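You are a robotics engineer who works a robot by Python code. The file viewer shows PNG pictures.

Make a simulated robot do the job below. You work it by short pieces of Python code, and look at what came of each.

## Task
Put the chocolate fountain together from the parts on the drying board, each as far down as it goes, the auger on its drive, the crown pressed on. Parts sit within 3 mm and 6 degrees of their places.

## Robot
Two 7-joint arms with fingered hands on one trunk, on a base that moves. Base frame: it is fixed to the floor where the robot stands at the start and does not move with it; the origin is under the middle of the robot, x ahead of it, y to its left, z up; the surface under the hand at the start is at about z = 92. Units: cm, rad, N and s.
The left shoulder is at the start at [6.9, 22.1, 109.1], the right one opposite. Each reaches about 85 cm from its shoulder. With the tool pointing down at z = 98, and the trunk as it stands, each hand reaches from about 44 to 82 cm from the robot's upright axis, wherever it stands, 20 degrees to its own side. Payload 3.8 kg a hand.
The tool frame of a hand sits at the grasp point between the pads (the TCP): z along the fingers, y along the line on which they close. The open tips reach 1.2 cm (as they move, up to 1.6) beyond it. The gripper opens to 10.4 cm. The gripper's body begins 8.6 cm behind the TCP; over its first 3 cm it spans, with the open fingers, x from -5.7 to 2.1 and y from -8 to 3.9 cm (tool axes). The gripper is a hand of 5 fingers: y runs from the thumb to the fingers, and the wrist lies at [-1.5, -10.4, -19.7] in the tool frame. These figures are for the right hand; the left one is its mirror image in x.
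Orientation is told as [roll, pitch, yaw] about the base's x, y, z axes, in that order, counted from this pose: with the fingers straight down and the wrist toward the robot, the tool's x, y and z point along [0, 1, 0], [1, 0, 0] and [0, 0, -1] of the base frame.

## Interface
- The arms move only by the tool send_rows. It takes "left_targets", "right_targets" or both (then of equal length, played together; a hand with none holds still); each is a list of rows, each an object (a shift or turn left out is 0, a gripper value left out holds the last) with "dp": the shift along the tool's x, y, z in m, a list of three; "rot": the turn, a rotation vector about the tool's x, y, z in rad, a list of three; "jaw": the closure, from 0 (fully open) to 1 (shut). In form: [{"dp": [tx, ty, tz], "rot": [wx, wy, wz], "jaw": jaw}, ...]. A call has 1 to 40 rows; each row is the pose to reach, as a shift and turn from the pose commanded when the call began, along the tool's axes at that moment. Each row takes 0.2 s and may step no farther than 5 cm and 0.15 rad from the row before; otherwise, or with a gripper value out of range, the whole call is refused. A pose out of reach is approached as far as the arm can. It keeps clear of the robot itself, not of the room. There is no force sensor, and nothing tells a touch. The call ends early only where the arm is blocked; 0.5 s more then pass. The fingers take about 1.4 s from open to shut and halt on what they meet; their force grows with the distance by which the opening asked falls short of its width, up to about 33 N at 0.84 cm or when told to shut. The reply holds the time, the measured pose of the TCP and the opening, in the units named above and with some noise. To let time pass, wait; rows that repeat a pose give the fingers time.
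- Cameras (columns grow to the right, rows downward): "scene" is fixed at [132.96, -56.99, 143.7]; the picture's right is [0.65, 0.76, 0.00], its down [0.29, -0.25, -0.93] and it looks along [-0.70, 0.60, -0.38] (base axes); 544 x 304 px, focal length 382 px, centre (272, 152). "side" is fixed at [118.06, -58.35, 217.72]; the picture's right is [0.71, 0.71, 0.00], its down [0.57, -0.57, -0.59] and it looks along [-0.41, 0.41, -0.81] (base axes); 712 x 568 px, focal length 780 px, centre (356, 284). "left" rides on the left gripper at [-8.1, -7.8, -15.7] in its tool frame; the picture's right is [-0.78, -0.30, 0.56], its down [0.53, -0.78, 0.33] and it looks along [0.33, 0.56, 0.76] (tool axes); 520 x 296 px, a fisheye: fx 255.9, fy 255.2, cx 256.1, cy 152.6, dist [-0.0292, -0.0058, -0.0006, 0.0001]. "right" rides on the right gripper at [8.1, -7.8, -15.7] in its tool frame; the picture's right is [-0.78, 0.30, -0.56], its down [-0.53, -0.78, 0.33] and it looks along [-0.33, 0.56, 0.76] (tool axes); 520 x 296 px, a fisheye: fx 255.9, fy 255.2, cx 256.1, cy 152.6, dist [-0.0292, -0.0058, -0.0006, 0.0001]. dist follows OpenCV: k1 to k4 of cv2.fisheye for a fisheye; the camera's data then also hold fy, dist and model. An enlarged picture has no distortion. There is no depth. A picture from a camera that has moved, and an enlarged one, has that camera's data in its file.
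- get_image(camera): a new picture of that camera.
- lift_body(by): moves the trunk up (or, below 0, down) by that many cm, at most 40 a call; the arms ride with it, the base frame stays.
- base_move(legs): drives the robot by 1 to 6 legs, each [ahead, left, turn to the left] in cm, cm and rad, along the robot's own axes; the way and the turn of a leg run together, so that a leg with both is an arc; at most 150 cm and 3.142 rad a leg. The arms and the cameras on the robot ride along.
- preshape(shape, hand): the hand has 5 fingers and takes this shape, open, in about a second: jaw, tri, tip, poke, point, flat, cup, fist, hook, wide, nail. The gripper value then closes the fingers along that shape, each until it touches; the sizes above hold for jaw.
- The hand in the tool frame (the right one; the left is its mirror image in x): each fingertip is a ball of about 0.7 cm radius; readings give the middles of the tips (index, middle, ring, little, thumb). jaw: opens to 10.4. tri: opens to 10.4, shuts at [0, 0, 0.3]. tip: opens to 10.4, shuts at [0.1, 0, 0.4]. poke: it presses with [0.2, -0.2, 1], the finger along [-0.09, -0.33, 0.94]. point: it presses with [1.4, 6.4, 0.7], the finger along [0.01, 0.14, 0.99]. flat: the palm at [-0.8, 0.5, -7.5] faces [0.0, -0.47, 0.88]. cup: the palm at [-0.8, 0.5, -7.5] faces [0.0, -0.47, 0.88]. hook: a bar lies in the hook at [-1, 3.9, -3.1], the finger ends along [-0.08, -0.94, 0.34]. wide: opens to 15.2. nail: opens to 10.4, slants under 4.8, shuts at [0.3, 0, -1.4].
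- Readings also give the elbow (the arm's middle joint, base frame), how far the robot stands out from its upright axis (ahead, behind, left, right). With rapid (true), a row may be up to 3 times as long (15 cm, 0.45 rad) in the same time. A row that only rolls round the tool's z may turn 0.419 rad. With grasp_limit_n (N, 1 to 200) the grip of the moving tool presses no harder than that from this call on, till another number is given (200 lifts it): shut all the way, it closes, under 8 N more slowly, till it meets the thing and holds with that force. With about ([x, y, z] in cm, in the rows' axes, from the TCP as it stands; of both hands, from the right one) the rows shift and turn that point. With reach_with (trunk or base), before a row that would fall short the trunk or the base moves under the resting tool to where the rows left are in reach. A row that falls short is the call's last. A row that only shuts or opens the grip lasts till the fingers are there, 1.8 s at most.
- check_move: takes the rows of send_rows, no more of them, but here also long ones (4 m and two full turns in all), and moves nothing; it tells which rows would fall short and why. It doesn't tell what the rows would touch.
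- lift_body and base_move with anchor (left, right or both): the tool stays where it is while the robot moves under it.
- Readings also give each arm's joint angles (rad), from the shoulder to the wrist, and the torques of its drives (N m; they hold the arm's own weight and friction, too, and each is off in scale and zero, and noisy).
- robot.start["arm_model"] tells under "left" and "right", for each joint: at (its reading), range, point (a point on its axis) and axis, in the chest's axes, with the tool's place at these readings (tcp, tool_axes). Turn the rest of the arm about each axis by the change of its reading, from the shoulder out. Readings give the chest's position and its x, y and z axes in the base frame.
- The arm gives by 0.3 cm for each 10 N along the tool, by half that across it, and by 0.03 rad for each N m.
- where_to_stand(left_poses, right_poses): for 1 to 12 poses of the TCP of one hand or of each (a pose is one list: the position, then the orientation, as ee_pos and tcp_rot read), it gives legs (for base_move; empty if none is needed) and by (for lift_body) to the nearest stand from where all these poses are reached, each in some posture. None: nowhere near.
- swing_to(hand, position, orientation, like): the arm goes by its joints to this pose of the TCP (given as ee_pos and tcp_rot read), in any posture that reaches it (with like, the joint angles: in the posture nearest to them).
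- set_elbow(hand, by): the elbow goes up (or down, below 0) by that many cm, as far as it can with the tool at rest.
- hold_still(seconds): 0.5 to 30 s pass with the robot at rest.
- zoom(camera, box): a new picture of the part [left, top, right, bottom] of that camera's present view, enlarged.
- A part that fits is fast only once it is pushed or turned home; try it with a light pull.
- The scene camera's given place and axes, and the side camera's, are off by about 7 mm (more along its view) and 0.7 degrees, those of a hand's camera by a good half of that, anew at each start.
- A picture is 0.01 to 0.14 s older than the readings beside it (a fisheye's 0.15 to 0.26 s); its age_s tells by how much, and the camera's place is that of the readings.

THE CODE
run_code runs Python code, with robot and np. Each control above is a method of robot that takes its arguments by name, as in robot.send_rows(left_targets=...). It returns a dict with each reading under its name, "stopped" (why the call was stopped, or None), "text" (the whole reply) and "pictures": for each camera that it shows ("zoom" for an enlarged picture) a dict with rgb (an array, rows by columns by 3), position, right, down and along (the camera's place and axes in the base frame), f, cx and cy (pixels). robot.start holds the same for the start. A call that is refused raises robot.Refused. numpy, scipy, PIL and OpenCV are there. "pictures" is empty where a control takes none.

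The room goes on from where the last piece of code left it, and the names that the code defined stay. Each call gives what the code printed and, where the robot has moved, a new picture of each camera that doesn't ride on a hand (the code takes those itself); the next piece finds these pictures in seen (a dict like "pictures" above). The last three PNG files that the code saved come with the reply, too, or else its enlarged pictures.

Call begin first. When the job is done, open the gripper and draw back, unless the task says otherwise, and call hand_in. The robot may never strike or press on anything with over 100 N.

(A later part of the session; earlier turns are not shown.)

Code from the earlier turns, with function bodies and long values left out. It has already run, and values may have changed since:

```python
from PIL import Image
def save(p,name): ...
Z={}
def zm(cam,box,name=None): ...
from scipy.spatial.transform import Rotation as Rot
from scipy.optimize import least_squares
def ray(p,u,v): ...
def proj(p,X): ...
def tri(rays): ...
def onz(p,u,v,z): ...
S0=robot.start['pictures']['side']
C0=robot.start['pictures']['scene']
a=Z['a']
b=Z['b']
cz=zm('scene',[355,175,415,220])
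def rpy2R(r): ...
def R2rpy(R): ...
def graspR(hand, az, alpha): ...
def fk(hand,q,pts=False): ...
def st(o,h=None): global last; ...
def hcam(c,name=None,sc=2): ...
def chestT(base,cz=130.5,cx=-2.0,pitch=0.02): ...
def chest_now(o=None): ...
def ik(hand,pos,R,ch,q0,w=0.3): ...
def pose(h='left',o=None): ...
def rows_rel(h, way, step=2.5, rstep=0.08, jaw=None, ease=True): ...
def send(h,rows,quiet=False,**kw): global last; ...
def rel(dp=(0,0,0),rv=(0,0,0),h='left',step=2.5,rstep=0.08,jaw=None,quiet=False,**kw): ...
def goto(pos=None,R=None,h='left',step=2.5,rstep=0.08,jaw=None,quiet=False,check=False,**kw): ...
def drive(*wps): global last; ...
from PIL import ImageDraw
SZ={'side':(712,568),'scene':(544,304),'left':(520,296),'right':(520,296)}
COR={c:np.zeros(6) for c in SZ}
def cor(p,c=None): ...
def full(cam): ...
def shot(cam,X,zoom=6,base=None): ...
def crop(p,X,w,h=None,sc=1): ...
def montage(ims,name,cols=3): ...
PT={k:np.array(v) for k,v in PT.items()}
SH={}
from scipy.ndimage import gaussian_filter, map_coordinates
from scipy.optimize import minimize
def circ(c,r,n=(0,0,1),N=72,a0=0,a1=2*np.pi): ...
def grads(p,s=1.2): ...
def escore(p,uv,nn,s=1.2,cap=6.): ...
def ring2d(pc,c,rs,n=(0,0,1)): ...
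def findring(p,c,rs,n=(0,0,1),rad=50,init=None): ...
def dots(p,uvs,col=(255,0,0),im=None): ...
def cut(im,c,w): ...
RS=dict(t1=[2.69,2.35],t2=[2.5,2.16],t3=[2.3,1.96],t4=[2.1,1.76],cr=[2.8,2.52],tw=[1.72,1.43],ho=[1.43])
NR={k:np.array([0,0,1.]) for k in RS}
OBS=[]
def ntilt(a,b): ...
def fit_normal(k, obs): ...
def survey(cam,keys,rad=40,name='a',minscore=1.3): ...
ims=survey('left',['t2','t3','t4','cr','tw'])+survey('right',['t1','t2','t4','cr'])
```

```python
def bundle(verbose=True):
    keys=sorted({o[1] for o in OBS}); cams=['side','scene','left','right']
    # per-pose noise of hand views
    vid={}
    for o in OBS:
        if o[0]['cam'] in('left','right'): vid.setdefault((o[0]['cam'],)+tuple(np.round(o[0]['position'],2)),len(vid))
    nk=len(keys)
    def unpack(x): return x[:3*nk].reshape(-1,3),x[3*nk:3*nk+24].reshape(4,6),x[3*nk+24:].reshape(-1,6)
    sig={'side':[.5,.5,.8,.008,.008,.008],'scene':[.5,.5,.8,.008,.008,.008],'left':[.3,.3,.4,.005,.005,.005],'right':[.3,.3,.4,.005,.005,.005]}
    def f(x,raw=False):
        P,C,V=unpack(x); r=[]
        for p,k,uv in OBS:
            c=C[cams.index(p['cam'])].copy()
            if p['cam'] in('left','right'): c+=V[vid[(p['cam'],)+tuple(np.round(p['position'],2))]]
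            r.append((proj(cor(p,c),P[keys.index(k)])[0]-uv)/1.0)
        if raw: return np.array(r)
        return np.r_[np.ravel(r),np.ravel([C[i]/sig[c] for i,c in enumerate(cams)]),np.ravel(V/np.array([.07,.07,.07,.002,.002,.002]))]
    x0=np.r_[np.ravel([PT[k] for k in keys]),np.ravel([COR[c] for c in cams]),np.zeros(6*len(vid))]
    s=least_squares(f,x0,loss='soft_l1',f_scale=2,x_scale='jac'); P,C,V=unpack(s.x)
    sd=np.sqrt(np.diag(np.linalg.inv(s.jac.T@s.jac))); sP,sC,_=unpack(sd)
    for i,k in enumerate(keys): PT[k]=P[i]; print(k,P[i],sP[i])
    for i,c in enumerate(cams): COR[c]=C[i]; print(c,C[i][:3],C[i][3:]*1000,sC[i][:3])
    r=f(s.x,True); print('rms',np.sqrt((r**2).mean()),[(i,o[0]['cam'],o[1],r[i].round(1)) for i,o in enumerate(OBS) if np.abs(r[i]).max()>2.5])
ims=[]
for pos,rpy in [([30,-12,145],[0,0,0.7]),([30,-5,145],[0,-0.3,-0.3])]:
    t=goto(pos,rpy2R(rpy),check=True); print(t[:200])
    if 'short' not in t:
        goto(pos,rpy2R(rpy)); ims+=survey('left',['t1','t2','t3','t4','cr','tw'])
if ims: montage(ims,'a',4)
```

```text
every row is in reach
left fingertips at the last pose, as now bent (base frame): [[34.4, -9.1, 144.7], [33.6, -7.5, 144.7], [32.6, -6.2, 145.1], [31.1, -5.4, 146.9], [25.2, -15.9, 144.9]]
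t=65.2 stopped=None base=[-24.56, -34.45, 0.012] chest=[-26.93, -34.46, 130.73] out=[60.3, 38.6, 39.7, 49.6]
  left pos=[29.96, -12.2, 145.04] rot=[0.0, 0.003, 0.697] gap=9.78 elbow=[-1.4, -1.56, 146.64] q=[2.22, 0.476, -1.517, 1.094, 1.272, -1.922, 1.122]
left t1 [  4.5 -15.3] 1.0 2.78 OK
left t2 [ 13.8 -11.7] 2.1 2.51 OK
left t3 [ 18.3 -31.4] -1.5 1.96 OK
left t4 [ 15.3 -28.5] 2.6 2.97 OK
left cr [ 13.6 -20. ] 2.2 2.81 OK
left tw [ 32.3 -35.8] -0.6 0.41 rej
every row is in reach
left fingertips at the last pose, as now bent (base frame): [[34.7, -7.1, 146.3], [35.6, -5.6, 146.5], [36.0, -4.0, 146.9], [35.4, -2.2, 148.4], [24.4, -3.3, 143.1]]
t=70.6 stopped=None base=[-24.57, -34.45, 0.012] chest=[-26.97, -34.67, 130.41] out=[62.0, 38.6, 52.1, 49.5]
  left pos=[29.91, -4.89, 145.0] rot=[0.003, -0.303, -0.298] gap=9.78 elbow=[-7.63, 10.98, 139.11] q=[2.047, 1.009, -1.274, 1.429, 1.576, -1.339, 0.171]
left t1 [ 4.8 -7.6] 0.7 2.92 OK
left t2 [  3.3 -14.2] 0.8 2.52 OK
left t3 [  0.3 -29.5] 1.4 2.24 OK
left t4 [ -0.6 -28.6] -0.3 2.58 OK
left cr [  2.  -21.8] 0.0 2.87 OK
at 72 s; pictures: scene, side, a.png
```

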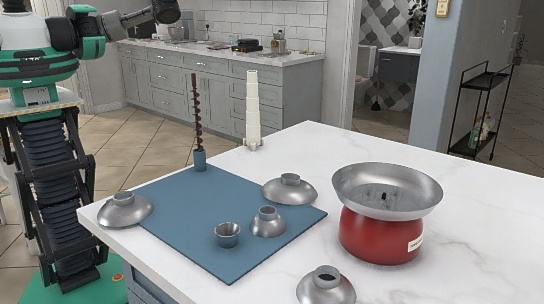

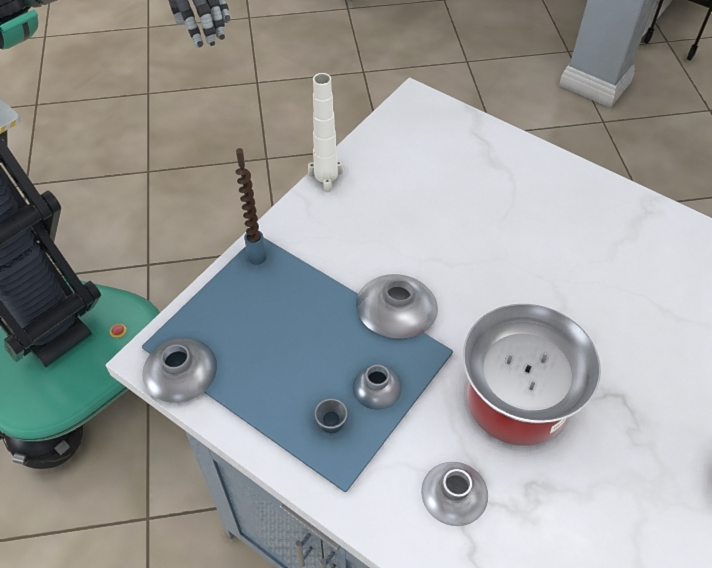

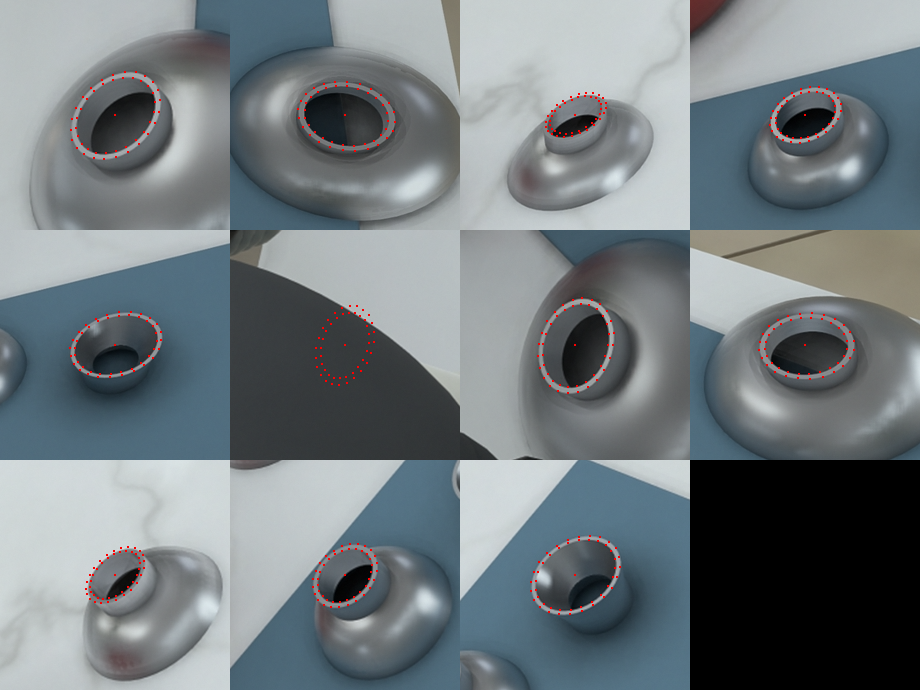

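```python
bundle()
def swing(pos,R,q0,h='left',dry=False):
    q,e,m,P=ik(h,pos,R,chest_now(),np.array(q0,float)); print('ik err %.2f marg %.2f'%(e,m),q.round(2),'elbow',P[3].round(0))
    if dry or e>0.5: return
    return st(robot.swing_to(hand=h,position=[float(x) for x in pos],orientation=[float(x) for x in R2rpy(R)],like=[float(x) for x in q]),h)
for q0 in ([0.6,0.5,0.5,1.5,1.5,-0.5,0.3],[0.6,0.4,0.6,1.8,-0.3,-1.0,1.6]):
    for pos in ([17,14,140],[17,14,112],[29.4,21.8,112],[29.4,21.8,140]):
        swing(pos,graspR('left',25,90),q0,dry=True)
```

```text
cr [ 72.875 -18.77   96.595] [0.222 0.188 0.357]
t1 [63.959  8.06  97.485] [0.232 0.21  0.392]
t2 [ 45.543 -30.981  97.801] [0.154 0.174 0.342]
t3 [ 96.457 -13.025  96.866] [0.312 0.225 0.378]
t4 [73.815 -8.241 97.794] [0.235 0.189 0.365]
tw [ 29.311  21.988 119.552] [0.211 0.262 0.364]
side [ 0.083  0.18  -0.861] [-0.041  1.678  2.406] [0.409 0.417 0.531]
scene [-0.119 -0.221  0.655] [-3.085 -1.508 -0.864] [0.294 0.339 0.461]
left [-0.002  0.027  0.32 ] [-5.658 -3.126  2.914] [0.221 0.213 0.224]
right [-0.031  0.086 -0.214] [0.766 0.238 0.689] [0.24  0.236 0.327]
rms 0.20366410578159752 []
ik err 0.00 marg 0.15 [ 0.56  0.14  0.27  2.36 -0.79 -1.4   1.72] elbow [ -6.  -7. 107.]
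ik err 0.00 marg 0.35 [-0.26  0.21  0.18  2.17  2.03  1.07 -0.39] elbow [-28.  -6. 102.]
ik err 0.00 marg 0.62 [ 0.22  0.22  0.28  1.63  2.02  0.85 -0.42] elbow [-15.  -5. 103.]
ik err 0.00 marg 0.63 [ 0.79  0.23  0.31  1.8  -0.79 -1.12  1.9 ] elbow [ -2.  -5. 112.]
ik err 0.00 marg 0.15 [ 0.56  0.14  0.27  2.36 -0.79 -1.4   1.72] elbow [ -6.  -7. 107.]
ik err 0.00 marg 0.32 [-0.23  0.07  0.24  2.17 -1.16 -0.95  2.68] elbow [-28. -10. 101.]
ik err 0.00 marg 0.35 [ 0.27  0.09  0.39  1.63 -1.21 -0.73  2.65] elbow [-13.  -9. 103.]
ik err 0.00 marg 0.63 [ 0.79  0.23  0.31  1.8  -0.79 -1.12  1.9 ] elbow [ -2.  -5. 112.]
at 72 s; pictures: none, as the robot has not moved
```

```python
b['cam']='side';a['cam']='side';cz['cam']='scene'
def phase(P):
    P=np.array(P);c=P.mean(0);d=P-c; ang=np.arctan2(d[:,1],d[:,0])
    return c,np.hypot(d[:,0],d[:,1]),np.degrees(np.angle(np.exp(3j*ang).mean())/3)%120
print('feet',phase([onz(cor(b),*uv,94.8) for uv in [(231,190),(484,170),(378,340)]]))
PINS=[]
for n,(s,c_) in dict(p1=((199,170),(165,72)),p2=((482,157),(351,74)),p3=((386,381),(298,152)),dr=((347,248),(268,119)),
   p1b=((182,226),(160,133)),p2b=((461,214),(344,136)),p3b=((366,436),(291,214))).items():
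    X,e=tri([ray(cor(a),*s),ray(cor(cz),*c_)]); print(n,X,e); PINS.append(X)
print('pins',phase(PINS[:3]),phase(PINS[4:]))
PT['dr']=PINS[3]
p1=shot('scene',[29.3,22,113],zoom=5);p2=shot('scene',[29.3,22,98],zoom=5)
ims=[]
for p in (p1,p2):
    im=Image.fromarray(p['rgb']); d=ImageDraw.Draw(im)
    for z in range(90,122):
        u,v=proj(cor(p),[29.3+1.9*0.8,22-1.9*0.6,z])[0]; d.line([u+50,v,u+(70 if z%5 else 90),v],fill=(255,0,0))
        if z%5==0: d.text((u+92,v-5),str(z),fill=(255,0,0))
    ims.append(im.crop((150,0,420,304)).resize((540,608),Image.LANCZOS))
montage(ims,'a',2)
```

```text
feet (array([29.297, 21.944, 94.8  ]), array([3.409, 3.395, 3.401]), np.float64(81.16432170200622))
p1 [ 89.929   6.891 105.39 ] [0.014400451313220205, 0.014400451313210908]
p2 [ 93.897  11.227 105.435] [0.015022429249293668, 0.015022429249281552]
p3 [ 95.676   5.658 105.384] [0.004153889917070792, 0.0041538899170320736]
dr [ 93.064   8.053 104.581] [0.009153233582641265, 0.009153233582664424]
p1b [ 89.986   6.853 103.214] [0.012204920482344266, 0.012204920482316079]
p2b [ 93.956  11.179 103.232] [0.009380520401393469, 0.009380520401406604]
p3b [ 95.76    5.542 103.318] [0.019421258237377757, 0.019421258237417117]
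pins (array([ 93.168,   7.925, 105.403]), array([3.4  , 3.381, 3.382]), np.float64(77.71173921472786)) (array([ 93.234,   7.858, 103.255]), array([3.4  , 3.399, 3.427]), np.float64(77.47263544277169))
at 74 s; pictures: a.png
```

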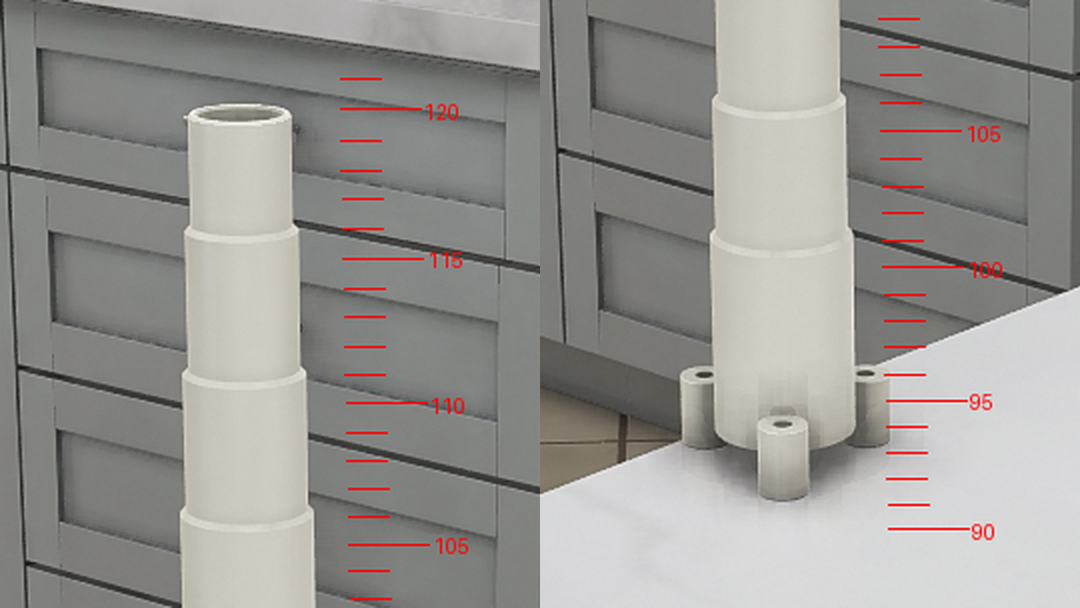

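```python
F=np.array([93.2,7.9]); TW=PT['tw'][:2].copy()
q0=[0.5,0.5,0.7,1.5,0.8,-0.7,1.0]
for az in (-10,5):
    for pos in ([*TW,135],[*TW,108],[TW[0]-7,TW[1],108]):
        swing(pos,graspR('left',az,90),q0,dry=True)
    for base in [(68,-68,0.155),(55,-68,0.155),(80,-66,0.155)]:
        for z in (135,118.7):
            q,e,m,P=ik('left',[*F,z],graspR('left',az-3.6,90),chestT(base,130.5),np.array(q0))
            print('   B',base,az,z,'err %.2f marg %.2f'%(e,m),q.round(2),'elbow',P[3].round(0))
```

```text
ik err 0.00 marg 0.65 [ 0.49  0.47  0.58  1.86  0.32 -0.94  1.47] elbow [-10.   2. 109.]
ik err 0.00 marg 0.72 [ 0.05  0.32  0.54  1.57  0.55 -0.2   1.28] elbow [-20.  -2. 103.]
ik err 0.00 marg 0.69 [-0.18  0.29  0.63  1.77  0.71 -0.21  1.23] elbow [-26.  -3. 103.]
   B (68, -68, 0.155) -10 135 err 0.00 marg 0.95 [ 0.04  0.84  1.21  1.54  1.36 -1.06  0.9 ] elbow [ 64. -22. 113.]
   B (68, -68, 0.155) -10 118.7 err 0.00 marg 0.95 [ 0.04  0.55  1.22  1.46  1.46 -1.01  0.49] elbow [ 65. -28. 107.]
   B (55, -68, 0.155) -10 135 err 0.00 marg 1.13 [ 0.34  0.9   0.77  1.38  1.21 -0.84  0.98] elbow [ 57. -21. 115.]
   B (55, -68, 0.155) -10 118.7 err 0.00 marg 0.98 [ 0.32  0.57  0.92  1.29  1.31 -0.82  0.49] elbow [ 59. -27. 109.]
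   B (80, -66, 0.155) -10 135 err 0.00 marg 0.74 [-0.18  0.76  1.58  1.63  1.51 -1.27  0.86] elbow [ 71. -22. 112.]
   B (80, -66, 0.155) -10 118.7 err 0.00 marg 0.82 [-0.17  0.48  1.49  1.54  1.63 -1.18  0.46] elbow [ 72. -29. 106.]
ik err 0.00 marg 0.60 [ 0.56  0.32  0.49  1.91 -0.18 -0.97  1.67] elbow [ -7.  -2. 108.]
ik err 0.00 marg 0.42 [ 0.22  0.01  0.65  1.62 -0.37 -0.23  1.83] elbow [-15. -10. 102.]
ik err 0.00 marg 0.42 [-0.02  0.02  0.66  1.84 -0.24 -0.26  1.84] elbow [-22. -10. 101.]
   B (68, -68, 0.155) 5 135 err 0.00 marg 0.73 [ 0.07  0.71  1.17  1.79  0.94 -0.97  1.19] elbow [ 65. -25. 110.]
   B (68, -68, 0.155) 5 118.7 err 0.00 marg 0.80 [-0.02  0.4   1.16  1.7   1.17 -0.73  0.76] elbow [ 65. -32. 105.]
   B (55, -68, 0.155) 5 135 err 0.00 marg 0.91 [ 0.44  0.69  0.78  1.6   0.64 -0.85  1.27] elbow [ 61. -24. 112.]
   B (55, -68, 0.155) 5 118.7 err 0.00 marg 0.93 [ 0.15  0.52  0.81  1.51  0.89 -0.49  1.01] elbow [ 56. -29. 107.]
   B (80, -66, 0.155) 5 135 err 0.00 marg 0.62 [-0.12  0.63  1.54  1.89  1.19 -1.15  1.08] elbow [ 73. -25. 109.]
   B (80, -66, 0.155) 5 118.7 err 0.00 marg 0.70 [-0.13  0.3   1.47  1.8   1.38 -0.96  0.64] elbow [ 73. -33. 104.]
at 74 s; pictures: none, as the robot has not moved
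```

```python
swing([20,18,140],graspR('left',0,90),[0.5,0.5,0.6,1.9,0.2,-1.0,1.5])
last=robot.preshape(shape='tri',hand='left')
goto([21,22,126],graspR('left',0,90))
ims=survey('left',['t1','t2','t3','t4','cr','tw']); montage(ims,'a',4)
hcam('left')
```

```text
ik err 0.00 marg 0.25 [ 0.46  0.42  0.6   2.26  0.08 -1.28  1.61] elbow [-10.   1. 108.]
Traceback (most recent call last):
  File "code20", line 2, in <module>
    swing([20,18,140],graspR('left',0,90),[0.5,0.5,0.6,1.9,0.2,-1.0,1.5])
    ~~~~~^^^^^^^^^^^^^^^^^^^^^^^^^^^^^^^^^^^^^^^^^^^^^^^^^^^^^^^^^^^^^^^^
  File "code17", line 6, in swing
    return st(robot.swing_to(hand=h,position=[float(x) for x in pos],orientation=[float(x) for x in R2rpy(R)],like=[float(x) for x in q]),h)
              ~~~~~~~~~~~~~~^^^^^^^^^^^^^^^^^^^^^^^^^^^^^^^^^^^^^^^^^^^^^^^^^^^^^^^^^^^^^^^^^^^^^^^^^^^^^^^^^^^^^^^^^^^^^^^^^^^^^^^^^^^^^
Refused: it found no way there; nothing moved
at 76 s; pictures: scene, side
```

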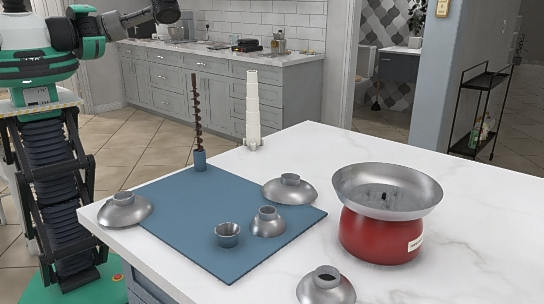

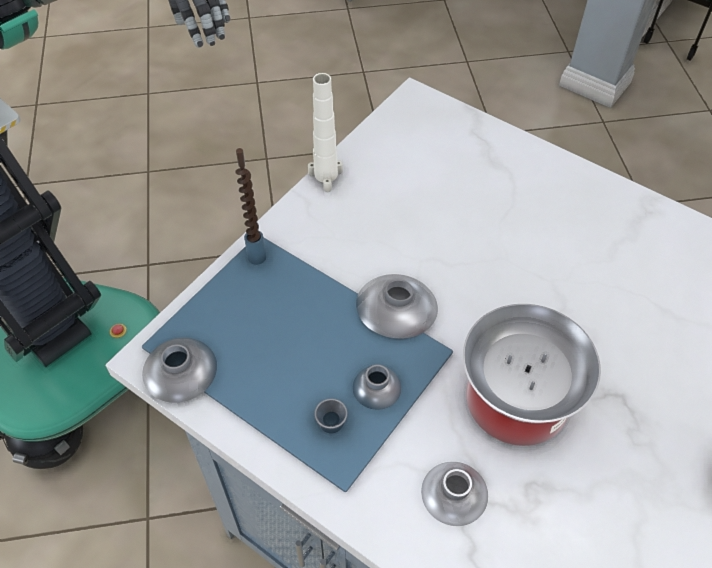

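```python
last=robot.hold_still(seconds=0.5)
for pos,az,al in [([30,22,145],0,90),([30,22,145],0,60),([30,22,145],-15,75),([35,20,150],0,90)]:
    print(pos,az,al,goto(pos,graspR('left',az,al),check=True).split('\n')[0])
```

```text
[30, 22, 145] 0 90 every row is in reach
[30, 22, 145] 0 60 every row is in reach
[30, 22, 145] -15 75 every row is in reach
[35, 20, 150] 0 90 every row is in reach
at 79 s; pictures: scene, side
```

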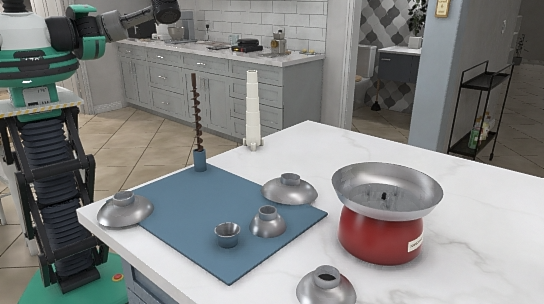

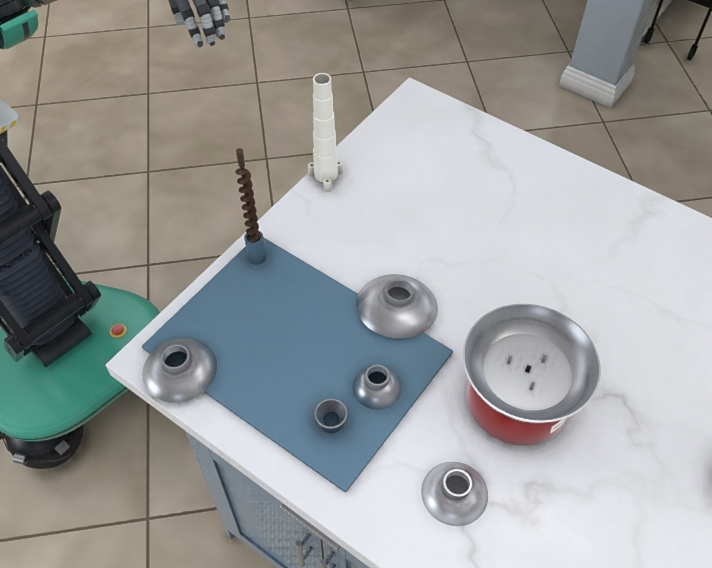

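```python
goto([30,22,142],graspR('left',0,45))
ims=survey('left',['t1','t2','t3','t4','cr','tw'])
goto([28,22,140],graspR('left',0,90))
ims+=survey('left',['t1','t2','t3','t4','cr'])
last=robot.preshape(shape='tri',hand='left')
print(goto([21,22,124],graspR('left',0,90),check=True))
montage(ims,'a',4)
hcam('left')
```

```text
t=86.7 stopped=None base=[-24.56, -34.45, 0.012] chest=[-26.94, -34.58, 130.8] out=[56.9, 38.6, 63.7, 49.7]
  left pos=[29.94, 22.01, 141.68] rot=[-0.787, 0.001, 1.567] gap=9.78 elbow=[-11.9, 14.26, 136.0] q=[1.951, 1.232, -1.323, 1.421, 0.831, -1.532, 1.81]
left t1 [-1.8 -9. ] 0.4 3.18 OK
left t3 [-1.4 -2.6] -0.7 2.54 OK
left tw [-4.  -7.4] -2.8 1.11 rej
t=90.4 stopped=None base=[-24.57, -34.45, 0.012] chest=[-26.95, -34.7, 130.39] out=[54.4, 38.6, 63.5, 49.5]
  left pos=[27.93, 21.85, 140.11] rot=[-1.574, 0.001, 1.575] gap=9.78 elbow=[-23.37, 16.74, 130.67] q=[1.691, 1.66, -1.422, 1.93, 0.257, -0.939, 2.85]
every row is in reach
left fingertips at the last pose, as now bent (base frame): [[21.3, 27.8, 125.0], [21.4, 27.9, 123.2], [15.7, 21.3, 121.5], [15.1, 21.1, 120.5], [21.2, 16.0, 124.1]]
at 92 s; pictures: scene, side, a.png, left.png
```

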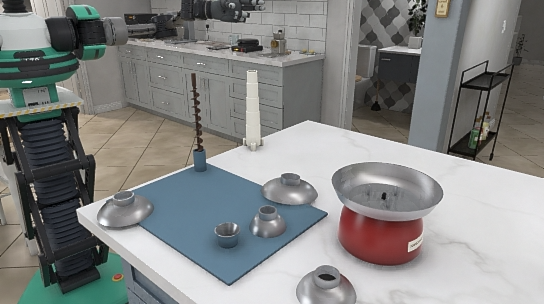

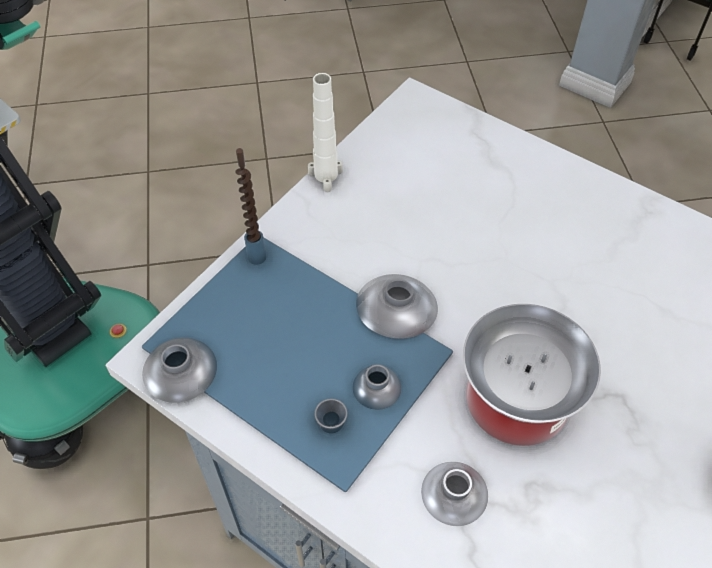

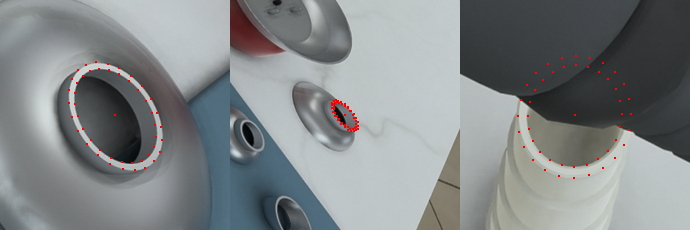

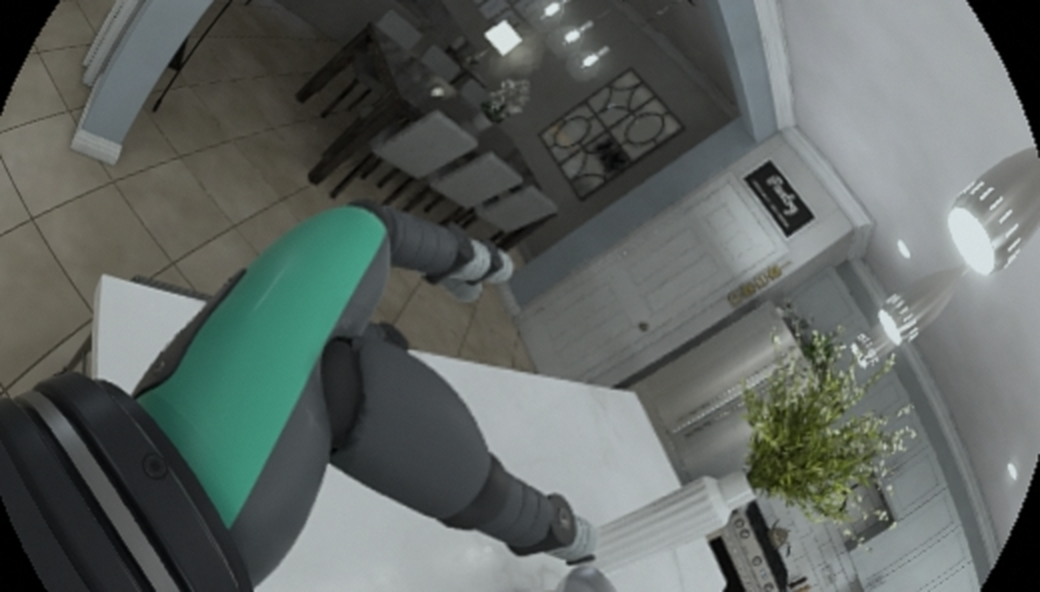

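```python
LV1=dict(Z['left'],cam='left')
st(robot.set_elbow(hand='left',by=-14),'left')
goto([22,22,121],graspR('left',0,90))
p=shot('left',PT['tw'],zoom=3)
c2,s,sc,uv=findring(p,PT['tw'],RS['tw'],rad=30); print(c2-proj(cor(p),PT['tw'])[0],s,sc)
dots(p,list(uv[::2])+[c2]).save('a.png'); ptw=[p,'tw',c2]
LV2=dict(hcam('left'),cam='left')
```

```text
t=96.0 stopped=None base=[-24.57, -34.45, 0.012] chest=[-27.03, -34.65, 130.7] out=[54.4, 38.6, 63.5, 49.7]
  left pos=[27.92, 21.85, 140.07] rot=[-1.572, 0.001, 1.575] gap=9.76 elbow=[-22.1, 16.93, 127.16] q=[2.871, 1.735, -2.519, 1.932, 0.23, -0.97, 2.697]
t=98.5 stopped=None base=[-24.57, -34.45, 0.012] chest=[-26.96, -34.69, 130.54] out=[52.4, 38.6, 63.9, 49.6]
  left pos=[22.01, 22.16, 121.16] rot=[-1.574, 0.001, 1.575] gap=9.76 elbow=[-30.53, 12.17, 116.36] q=[2.555, 2.192, -2.545, 2.073, -0.33, -0.757, 2.927]
[-6.474 -8.316] -2.396283705509868 2.3806227666655486
at 99 s; pictures: scene, side, a.png, left.png
```

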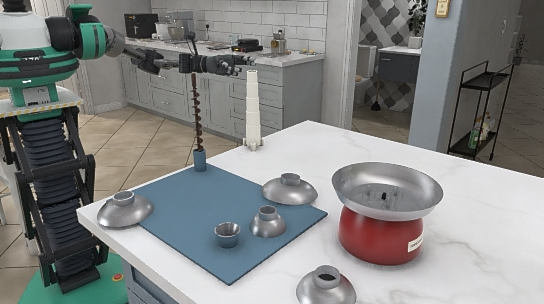

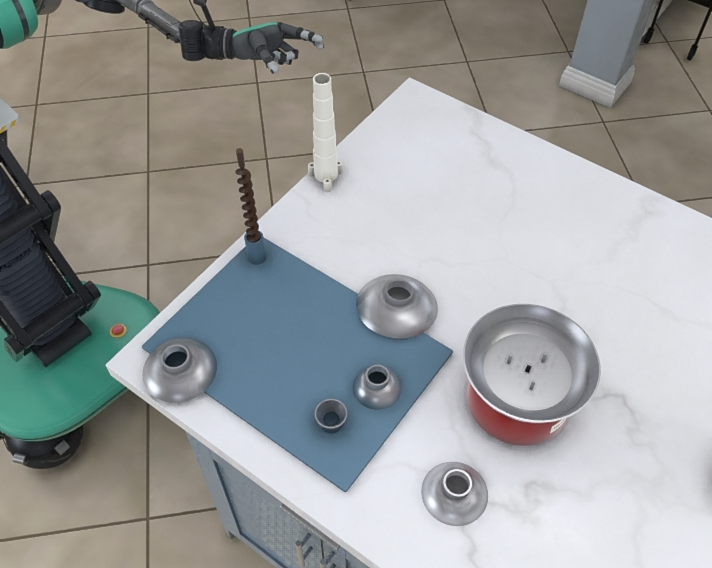

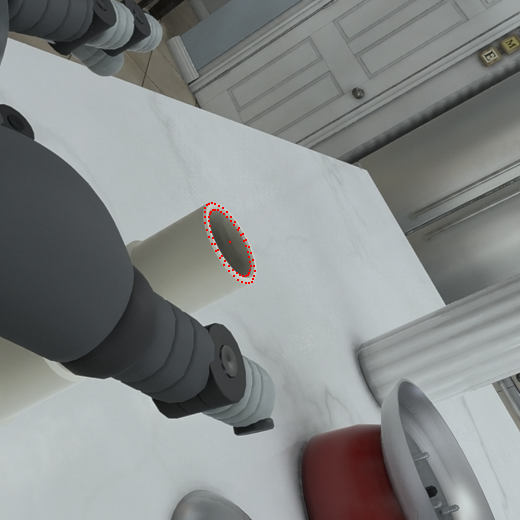

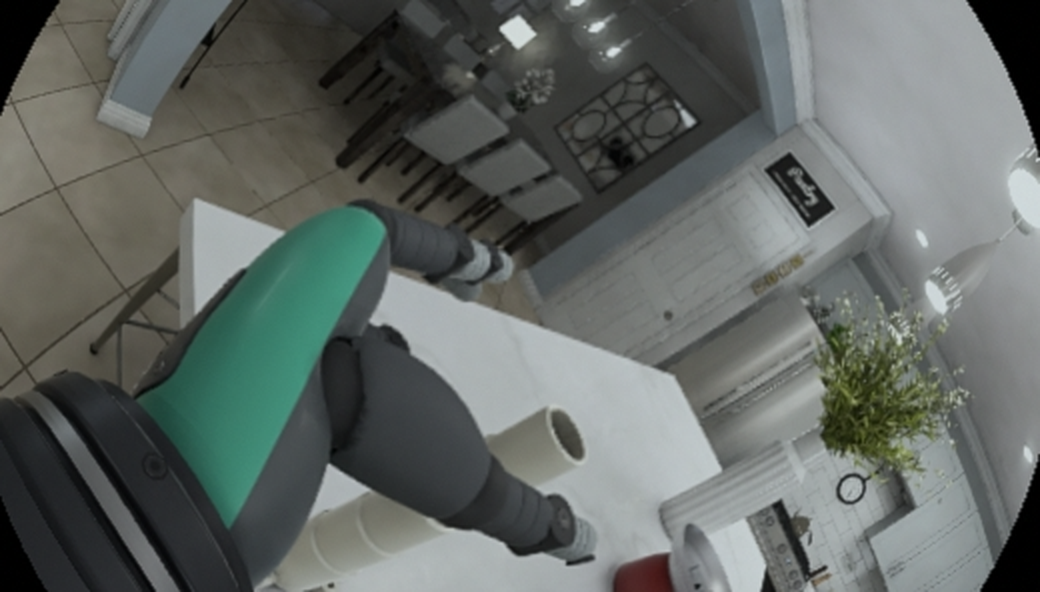

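```python
OBS.append(ptw)
print('lamp1',tri([ray(cor(LV1),485,120),ray(cor(LV2),1025/2,197/2)]),'lamp2',tri([ray(cor(LV1),445,162.5),ray(cor(LV2),468,147.5)]))
goto([22,22,132],graspR('left',0,90),quiet=True)
goto([30,22,142],graspR('left',0,90))
for like in ([0.5,0.5,0.6,1.8,0.2,-1.0,1.5],):
    try: swing([30,22,142],graspR('left',0,90),like)
    except robot.Refused as e: print('ref',e)
```

```text
lamp1 (array([ 81.897,  29.363, 186.353]), [0.19230135962744674, 0.19230135962746514]) lamp2 (array([147.095,  39.15 , 185.333]), [0.01606900974439173, 0.016069009744356228])
t=104.7 stopped=None base=[-24.57, -34.45, 0.012] chest=[-27.0, -34.61, 130.71] out=[56.3, 38.6, 63.6, 49.7]
  left pos=[29.75, 21.84, 141.84] rot=[-1.573, 0.003, 1.571] gap=9.76 elbow=[-21.06, 16.99, 131.1] q=[2.578, 1.59, -2.269, 1.848, 0.281, -0.941, 2.789]
ik err 0.00 marg 0.68 [ 0.76  0.39  0.47  1.84 -0.04 -1.08  1.54] elbow [ -4.   0. 113.]
t=109.9 stopped=None base=[-24.56, -34.45, 0.012] chest=[-26.92, -34.64, 130.14] out=[56.5, 38.6, 63.6, 49.4]
  left pos=[29.9, 21.95, 142.49] rot=[-1.582, -0.005, 1.571] gap=9.76 elbow=[-20.88, 16.85, 130.86] q=[2.489, 1.573, -2.159, 1.834, 0.293, -0.941, 2.782]
at 110 s; pictures: scene, side
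```

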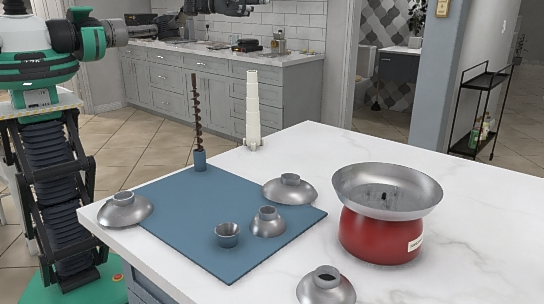

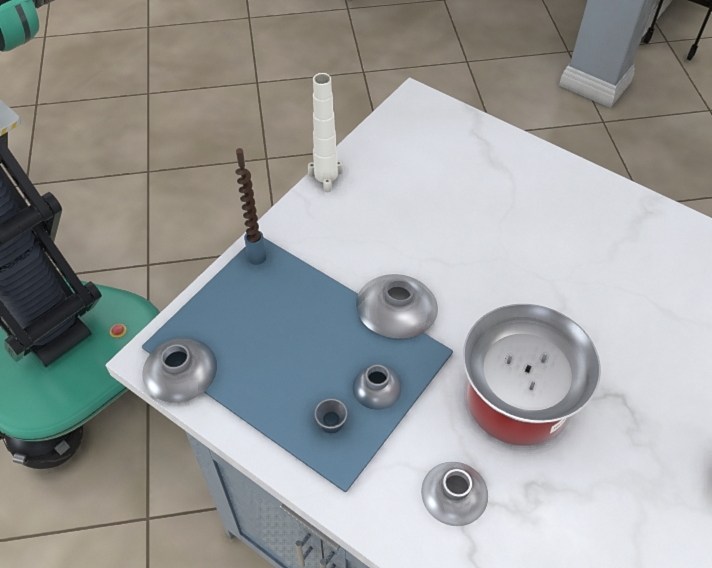

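```python
print(last['text'])
print(goto([42,5,146],graspR('left',0,80),check=True).split('\n')[0])
goto([42,5,146],graspR('left',0,80))
o=st(robot.set_elbow(hand='left',by=-15),'left'); print(o['text'][:300])
```

```text
t: 109.9
left_ee_pos: [29.9, 21.95, 142.49]
left_tcp_rot: [-1.582, -0.005, 1.571]
left_finger_gap: 9.76
left_shape: tri
left_fingertips: [[-0.94, 5.69, 0.34], [0.86, 5.92, 0.42], [2.52, -0.7, -5.58], [3.58, -0.93, -6.17], [0.06, -6.04, 0.23]]
left_joint angles: [2.489, 1.573, -2.159, 1.834, 0.293, -0.941, 2.782]
left_joint torques: [6.96, -6.5, 4.53, -0.86, -0.54, 0.21, -0.06]
left_elbow: [-20.88, 16.85, 130.86]
right_ee_pos: [20.34, -55.51, 143.83]
right_tcp_rot: [0.001, -0.005, 0.01]
right_finger_gap: 10.35
right_shape: jaw
right_fingertips: [[0.58, 5.81, 0.26], [-1.1, 5.84, 0.44], [-2.79, 5.89, -0.06], [-4.34, 5.7, -1.87], [0.04, -5.93, 0.16]]
right_joint angles: [1.965, 0.81, -1.002, 1.637, -1.749, 1.941, -2.402]
right_joint torques: [8.68, -1.67, 3.57, -1.1, -0.46, -0.29, 0.09]
right_elbow: [-2.89, -75.97, 139.66]
trunk travel left (down, up): [-36.6, 9.1]
robot x, y, heading: [-24.56, -34.45, 0.012]
stands out: [56.5, 38.6, 63.6, 49.4]
chest position: [-26.92, -34.64, 130.14]
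chest axes: [[0.9997, 0.0098, -0.0207], [-0.0098, 1.0, -0.0001], [0.0207, 0.0003, 0.9998]]
every row is in reach
t=114.7 stopped=None base=[-24.57, -34.45, 0.012] chest=[-26.84, -34.71, 129.64] out=[68.7, 38.6, 50.6, 49.3]
  left pos=[42.22, 5.27, 145.29] rot=[-1.389, 0.004, 1.573] gap=9.76 elbow=[-6.58, 8.62, 141.23] q=[2.257, 0.897, -1.974, 1.496, 0.606, -1.229, 2.808]
t=116.8 stopped=None base=[-24.56, -34.45, 0.012] chest=[-26.76, -34.43, 129.56] out=[68.8, 38.6, 47.6, 49.3]
  left pos=[42.27, 5.23, 145.29] rot=[-1.384, 0.005, 1.572] gap=9.76 elbow=[-0.2, 5.46, 126.07] q=[1.349, 0.707, -0.627, 1.494, 0.031, -1.415, 2.232]
t: 116.8
left_ee_pos: [42.27, 5.23, 145.29]
left_tcp_rot: [-1.384, 0.005, 1.572]
left_finger_gap: 9.76
left_shape: tri
left_fingertips: [[-0.94, 5.69, 0.34], [0.86, 5.92, 0.42], [2.52, -0.7, -5.58], [3.58, -0.93, -6.17], [0.06, -6.04, 0.23]]
left_joint angles: [1.349, 0.707, -0.627, 1.494, 0.031, -1
at 117 s; pictures: scene, side
```

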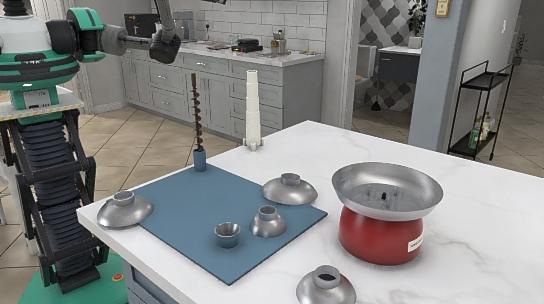

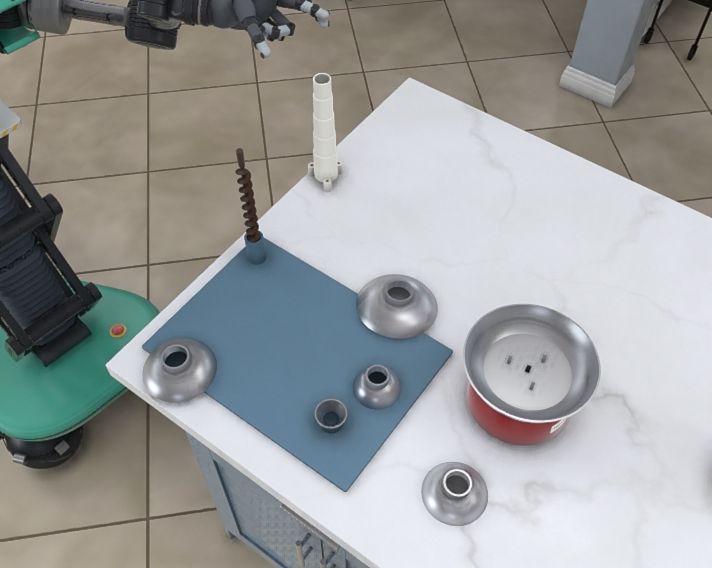

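```python
st(robot.set_elbow(hand='left',by=-8),'left')
goto([30,20,135],graspR('left',0,90))
goto([22,22,128],graspR('left',0,90),quiet=True)
goto([22,22,108.1],graspR('left',0,90))
def toolgrid(p,pts,h='left',col=(255,0,0),im=None):
    P,R=pose(h); return dots(p,proj(cor(p),P+np.array(pts,float)@R.T),col,im)
ims=[]
for c in ['side','scene']:
    p=shot(c,pose()[0]+[-1,0,0],zoom=5)
    im=toolgrid(p,last['left_fingertips']); ims.append(im)
montage(ims,'a',2)
hcam('left')
```

```text
t=120.2 stopped=None base=[-24.57, -34.45, 0.012] chest=[-26.83, -34.56, 129.58] out=[68.7, 38.6, 46.7, 49.3]
  left pos=[42.25, 5.26, 145.31] rot=[-1.384, 0.005, 1.57] gap=9.76 elbow=[3.94, -5.39, 120.44] q=[1.164, 0.237, -0.042, 1.494, -0.424, -1.325, 1.789]
t=122.9 stopped=None base=[-24.57, -34.45, 0.012] chest=[-26.86, -34.55, 129.54] out=[56.3, 38.6, 61.4, 49.3]
  left pos=[29.94, 19.74, 135.07] rot=[-1.576, -0.003, 1.574] gap=9.76 elbow=[-8.15, -0.17, 107.65] q=[0.529, 0.396, 0.442, 1.944, -0.073, -1.002, 1.709]
t=127.6 stopped=None base=[-24.57, -34.45, 0.012] chest=[-26.98, -34.61, 129.49] out=[52.4, 38.6, 63.9, 49.2]
  left pos=[22.02, 22.06, 107.96] rot=[-1.568, 0.005, 1.568] gap=9.76 elbow=[-24.11, -7.41, 100.52] q=[-0.084, 0.113, 0.654, 1.859, 0.063, -0.276, 1.667]
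at 128 s; pictures: scene, side, a.png, left.png
```

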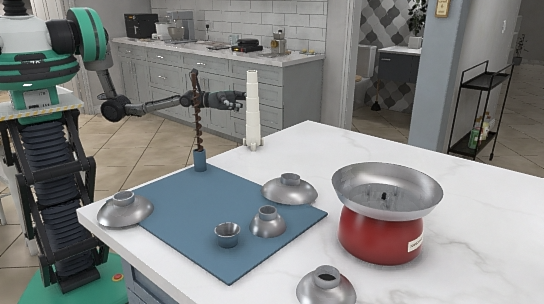

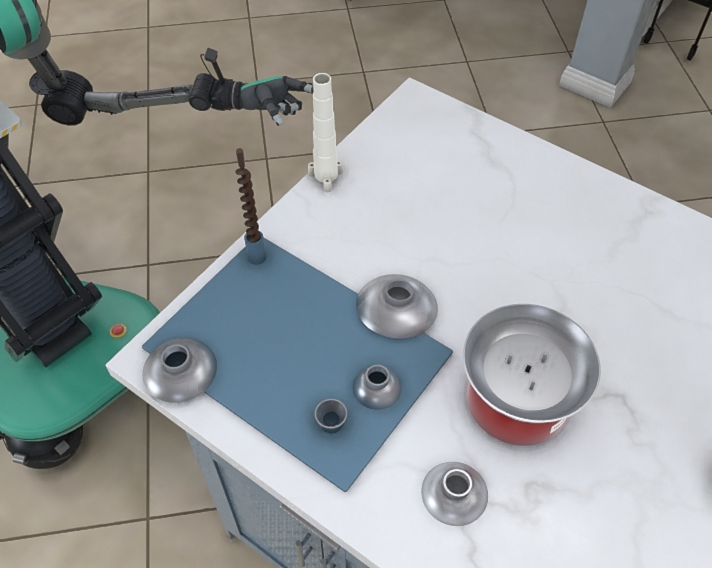

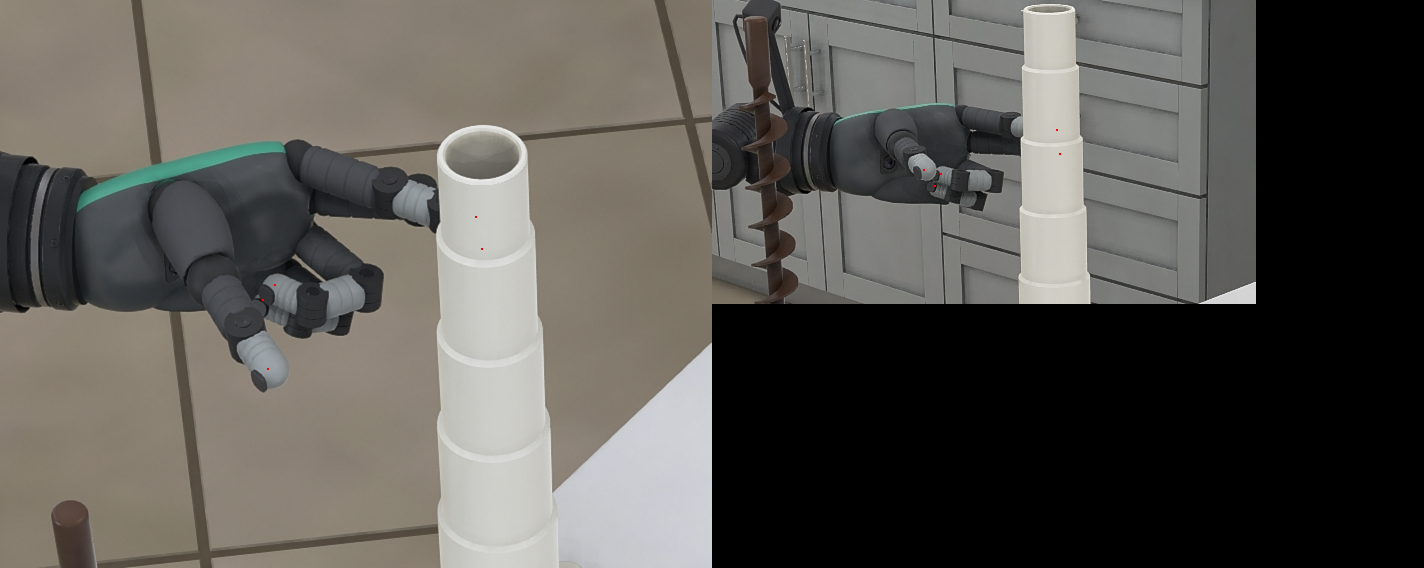

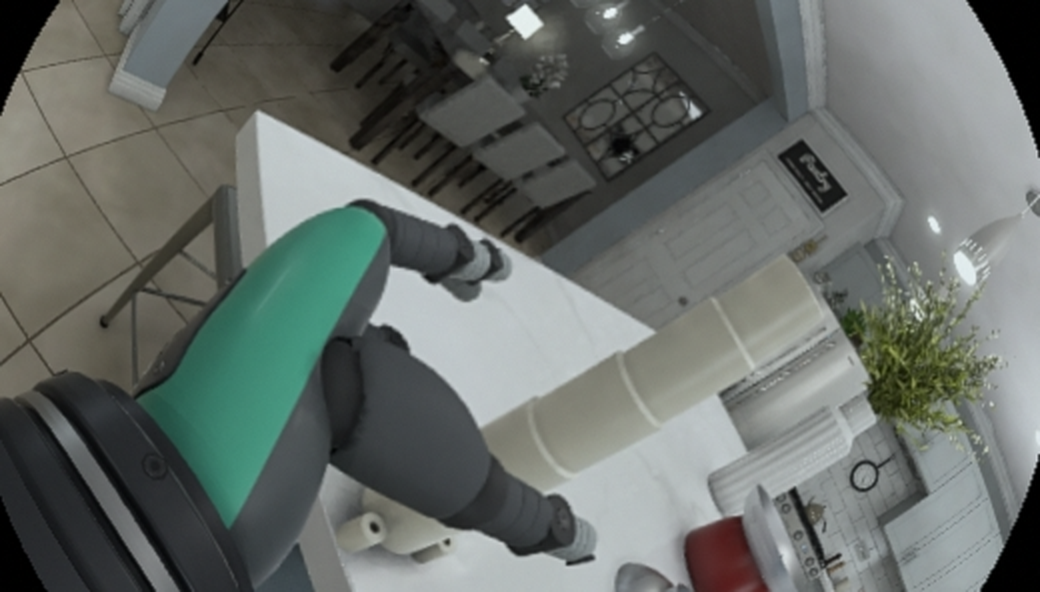

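```python
bundle()
TSEC=[(1.2,8.6,2.525),(8.6,13.6,2.325),(13.6,18.6,2.125),(18.6,23.6,1.925),(23.6,27.6,1.725)]
def tower_pts(p,B,Rt,ph):
    # outline points of the tower; B foot-plane centre, Rt its axes, ph foot phase (deg)
    ax=Rt[:,2]; out=[]
    def cyl(c,z0,z1,r,n=6):
        d=c+ax*(z0+z1)/2-p['position']; d-=ax*(d@ax); L=np.linalg.norm(d); d/=L; s=np.cross(ax,d)
        for sg in(-1,1):
            off=sg*s*r*np.sqrt(1-(r/L)**2)-d*r*r/L
            out.extend([c+ax*z+off for z in np.linspace(z0+.4,z1-.4,n)])
    for z0,z1,r in TSEC: cyl(B,z0,z1,r)
    out.extend(circ(B+ax*27.6,1.43,ax,16))
    for k in range(3):
        a_=np.radians(ph+120*k); c=B+Rt@np.array([3.4*np.cos(a_),3.4*np.sin(a_),0])
        out.extend(circ(c+ax*2.8,0.36,ax,8)); cyl(c,0,2.8,0.92,4)
    return np.array(out)
TB=PT['tw']-[0,0,27.6]
goto([TB[0]-0.35,TB[1],108.1],graspR('left',0,90),step=1.5)
p=shot('left',TB+[0,0,16],zoom=2); pc=cor(p)
im=dots(p,proj(pc,tower_pts(pc,TB,np.eye(3),81.2))); toolgrid(p,last['left_fingertips'],col=(0,255,0),im=im)
p=shot('side',TB+[0,0,14],zoom=4); pc=cor(p)
im2=dots(p,proj(pc,tower_pts(pc,TB,np.eye(3),81.2))); toolgrid(p,last['left_fingertips'],col=(0,255,0),im=im2)
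montage([im,im2],'a',2)
```

```text
cr [ 72.991 -18.661  96.363] [0.188 0.138 0.18 ]
t1 [64.053  8.293 97.255] [0.185 0.109 0.196]
t2 [ 45.551 -30.928  97.585] [0.132 0.131 0.181]
t3 [ 96.678 -12.888  96.63 ] [0.256 0.171 0.201]
t4 [73.938 -8.085 97.564] [0.196 0.124 0.181]
tw [ 29.246  22.292 119.4  ] [0.163 0.148 0.144]
side [ 0.137  0.121 -1.277] [-0.762  2.591  2.401] [0.408 0.409 0.455]
scene [ 0.05  -0.124  0.339] [-3.617 -1.088 -0.766] [0.26  0.279 0.404]
left [-0.012  0.093  0.251] [-6.414 -4.037  3.182] [0.141 0.154 0.177]
right [-0.021  0.146 -0.271] [ 0.606 -0.153  0.475] [0.24  0.228 0.318]
rms 0.21010341931366674 []
t=132.3 stopped=None base=[-24.57, -34.45, 0.012] chest=[-26.98, -34.61, 129.49] out=[55.6, 38.6, 63.9, 49.3]
  left pos=[29.05, 22.17, 107.96] rot=[-1.569, -0.005, 1.57] gap=9.76 elbow=[-16.56, -7.5, 100.87] q=[0.162, 0.108, 0.62, 1.649, -0.033, -0.255, 1.604]
at 133 s; pictures: scene, side, a.png
```

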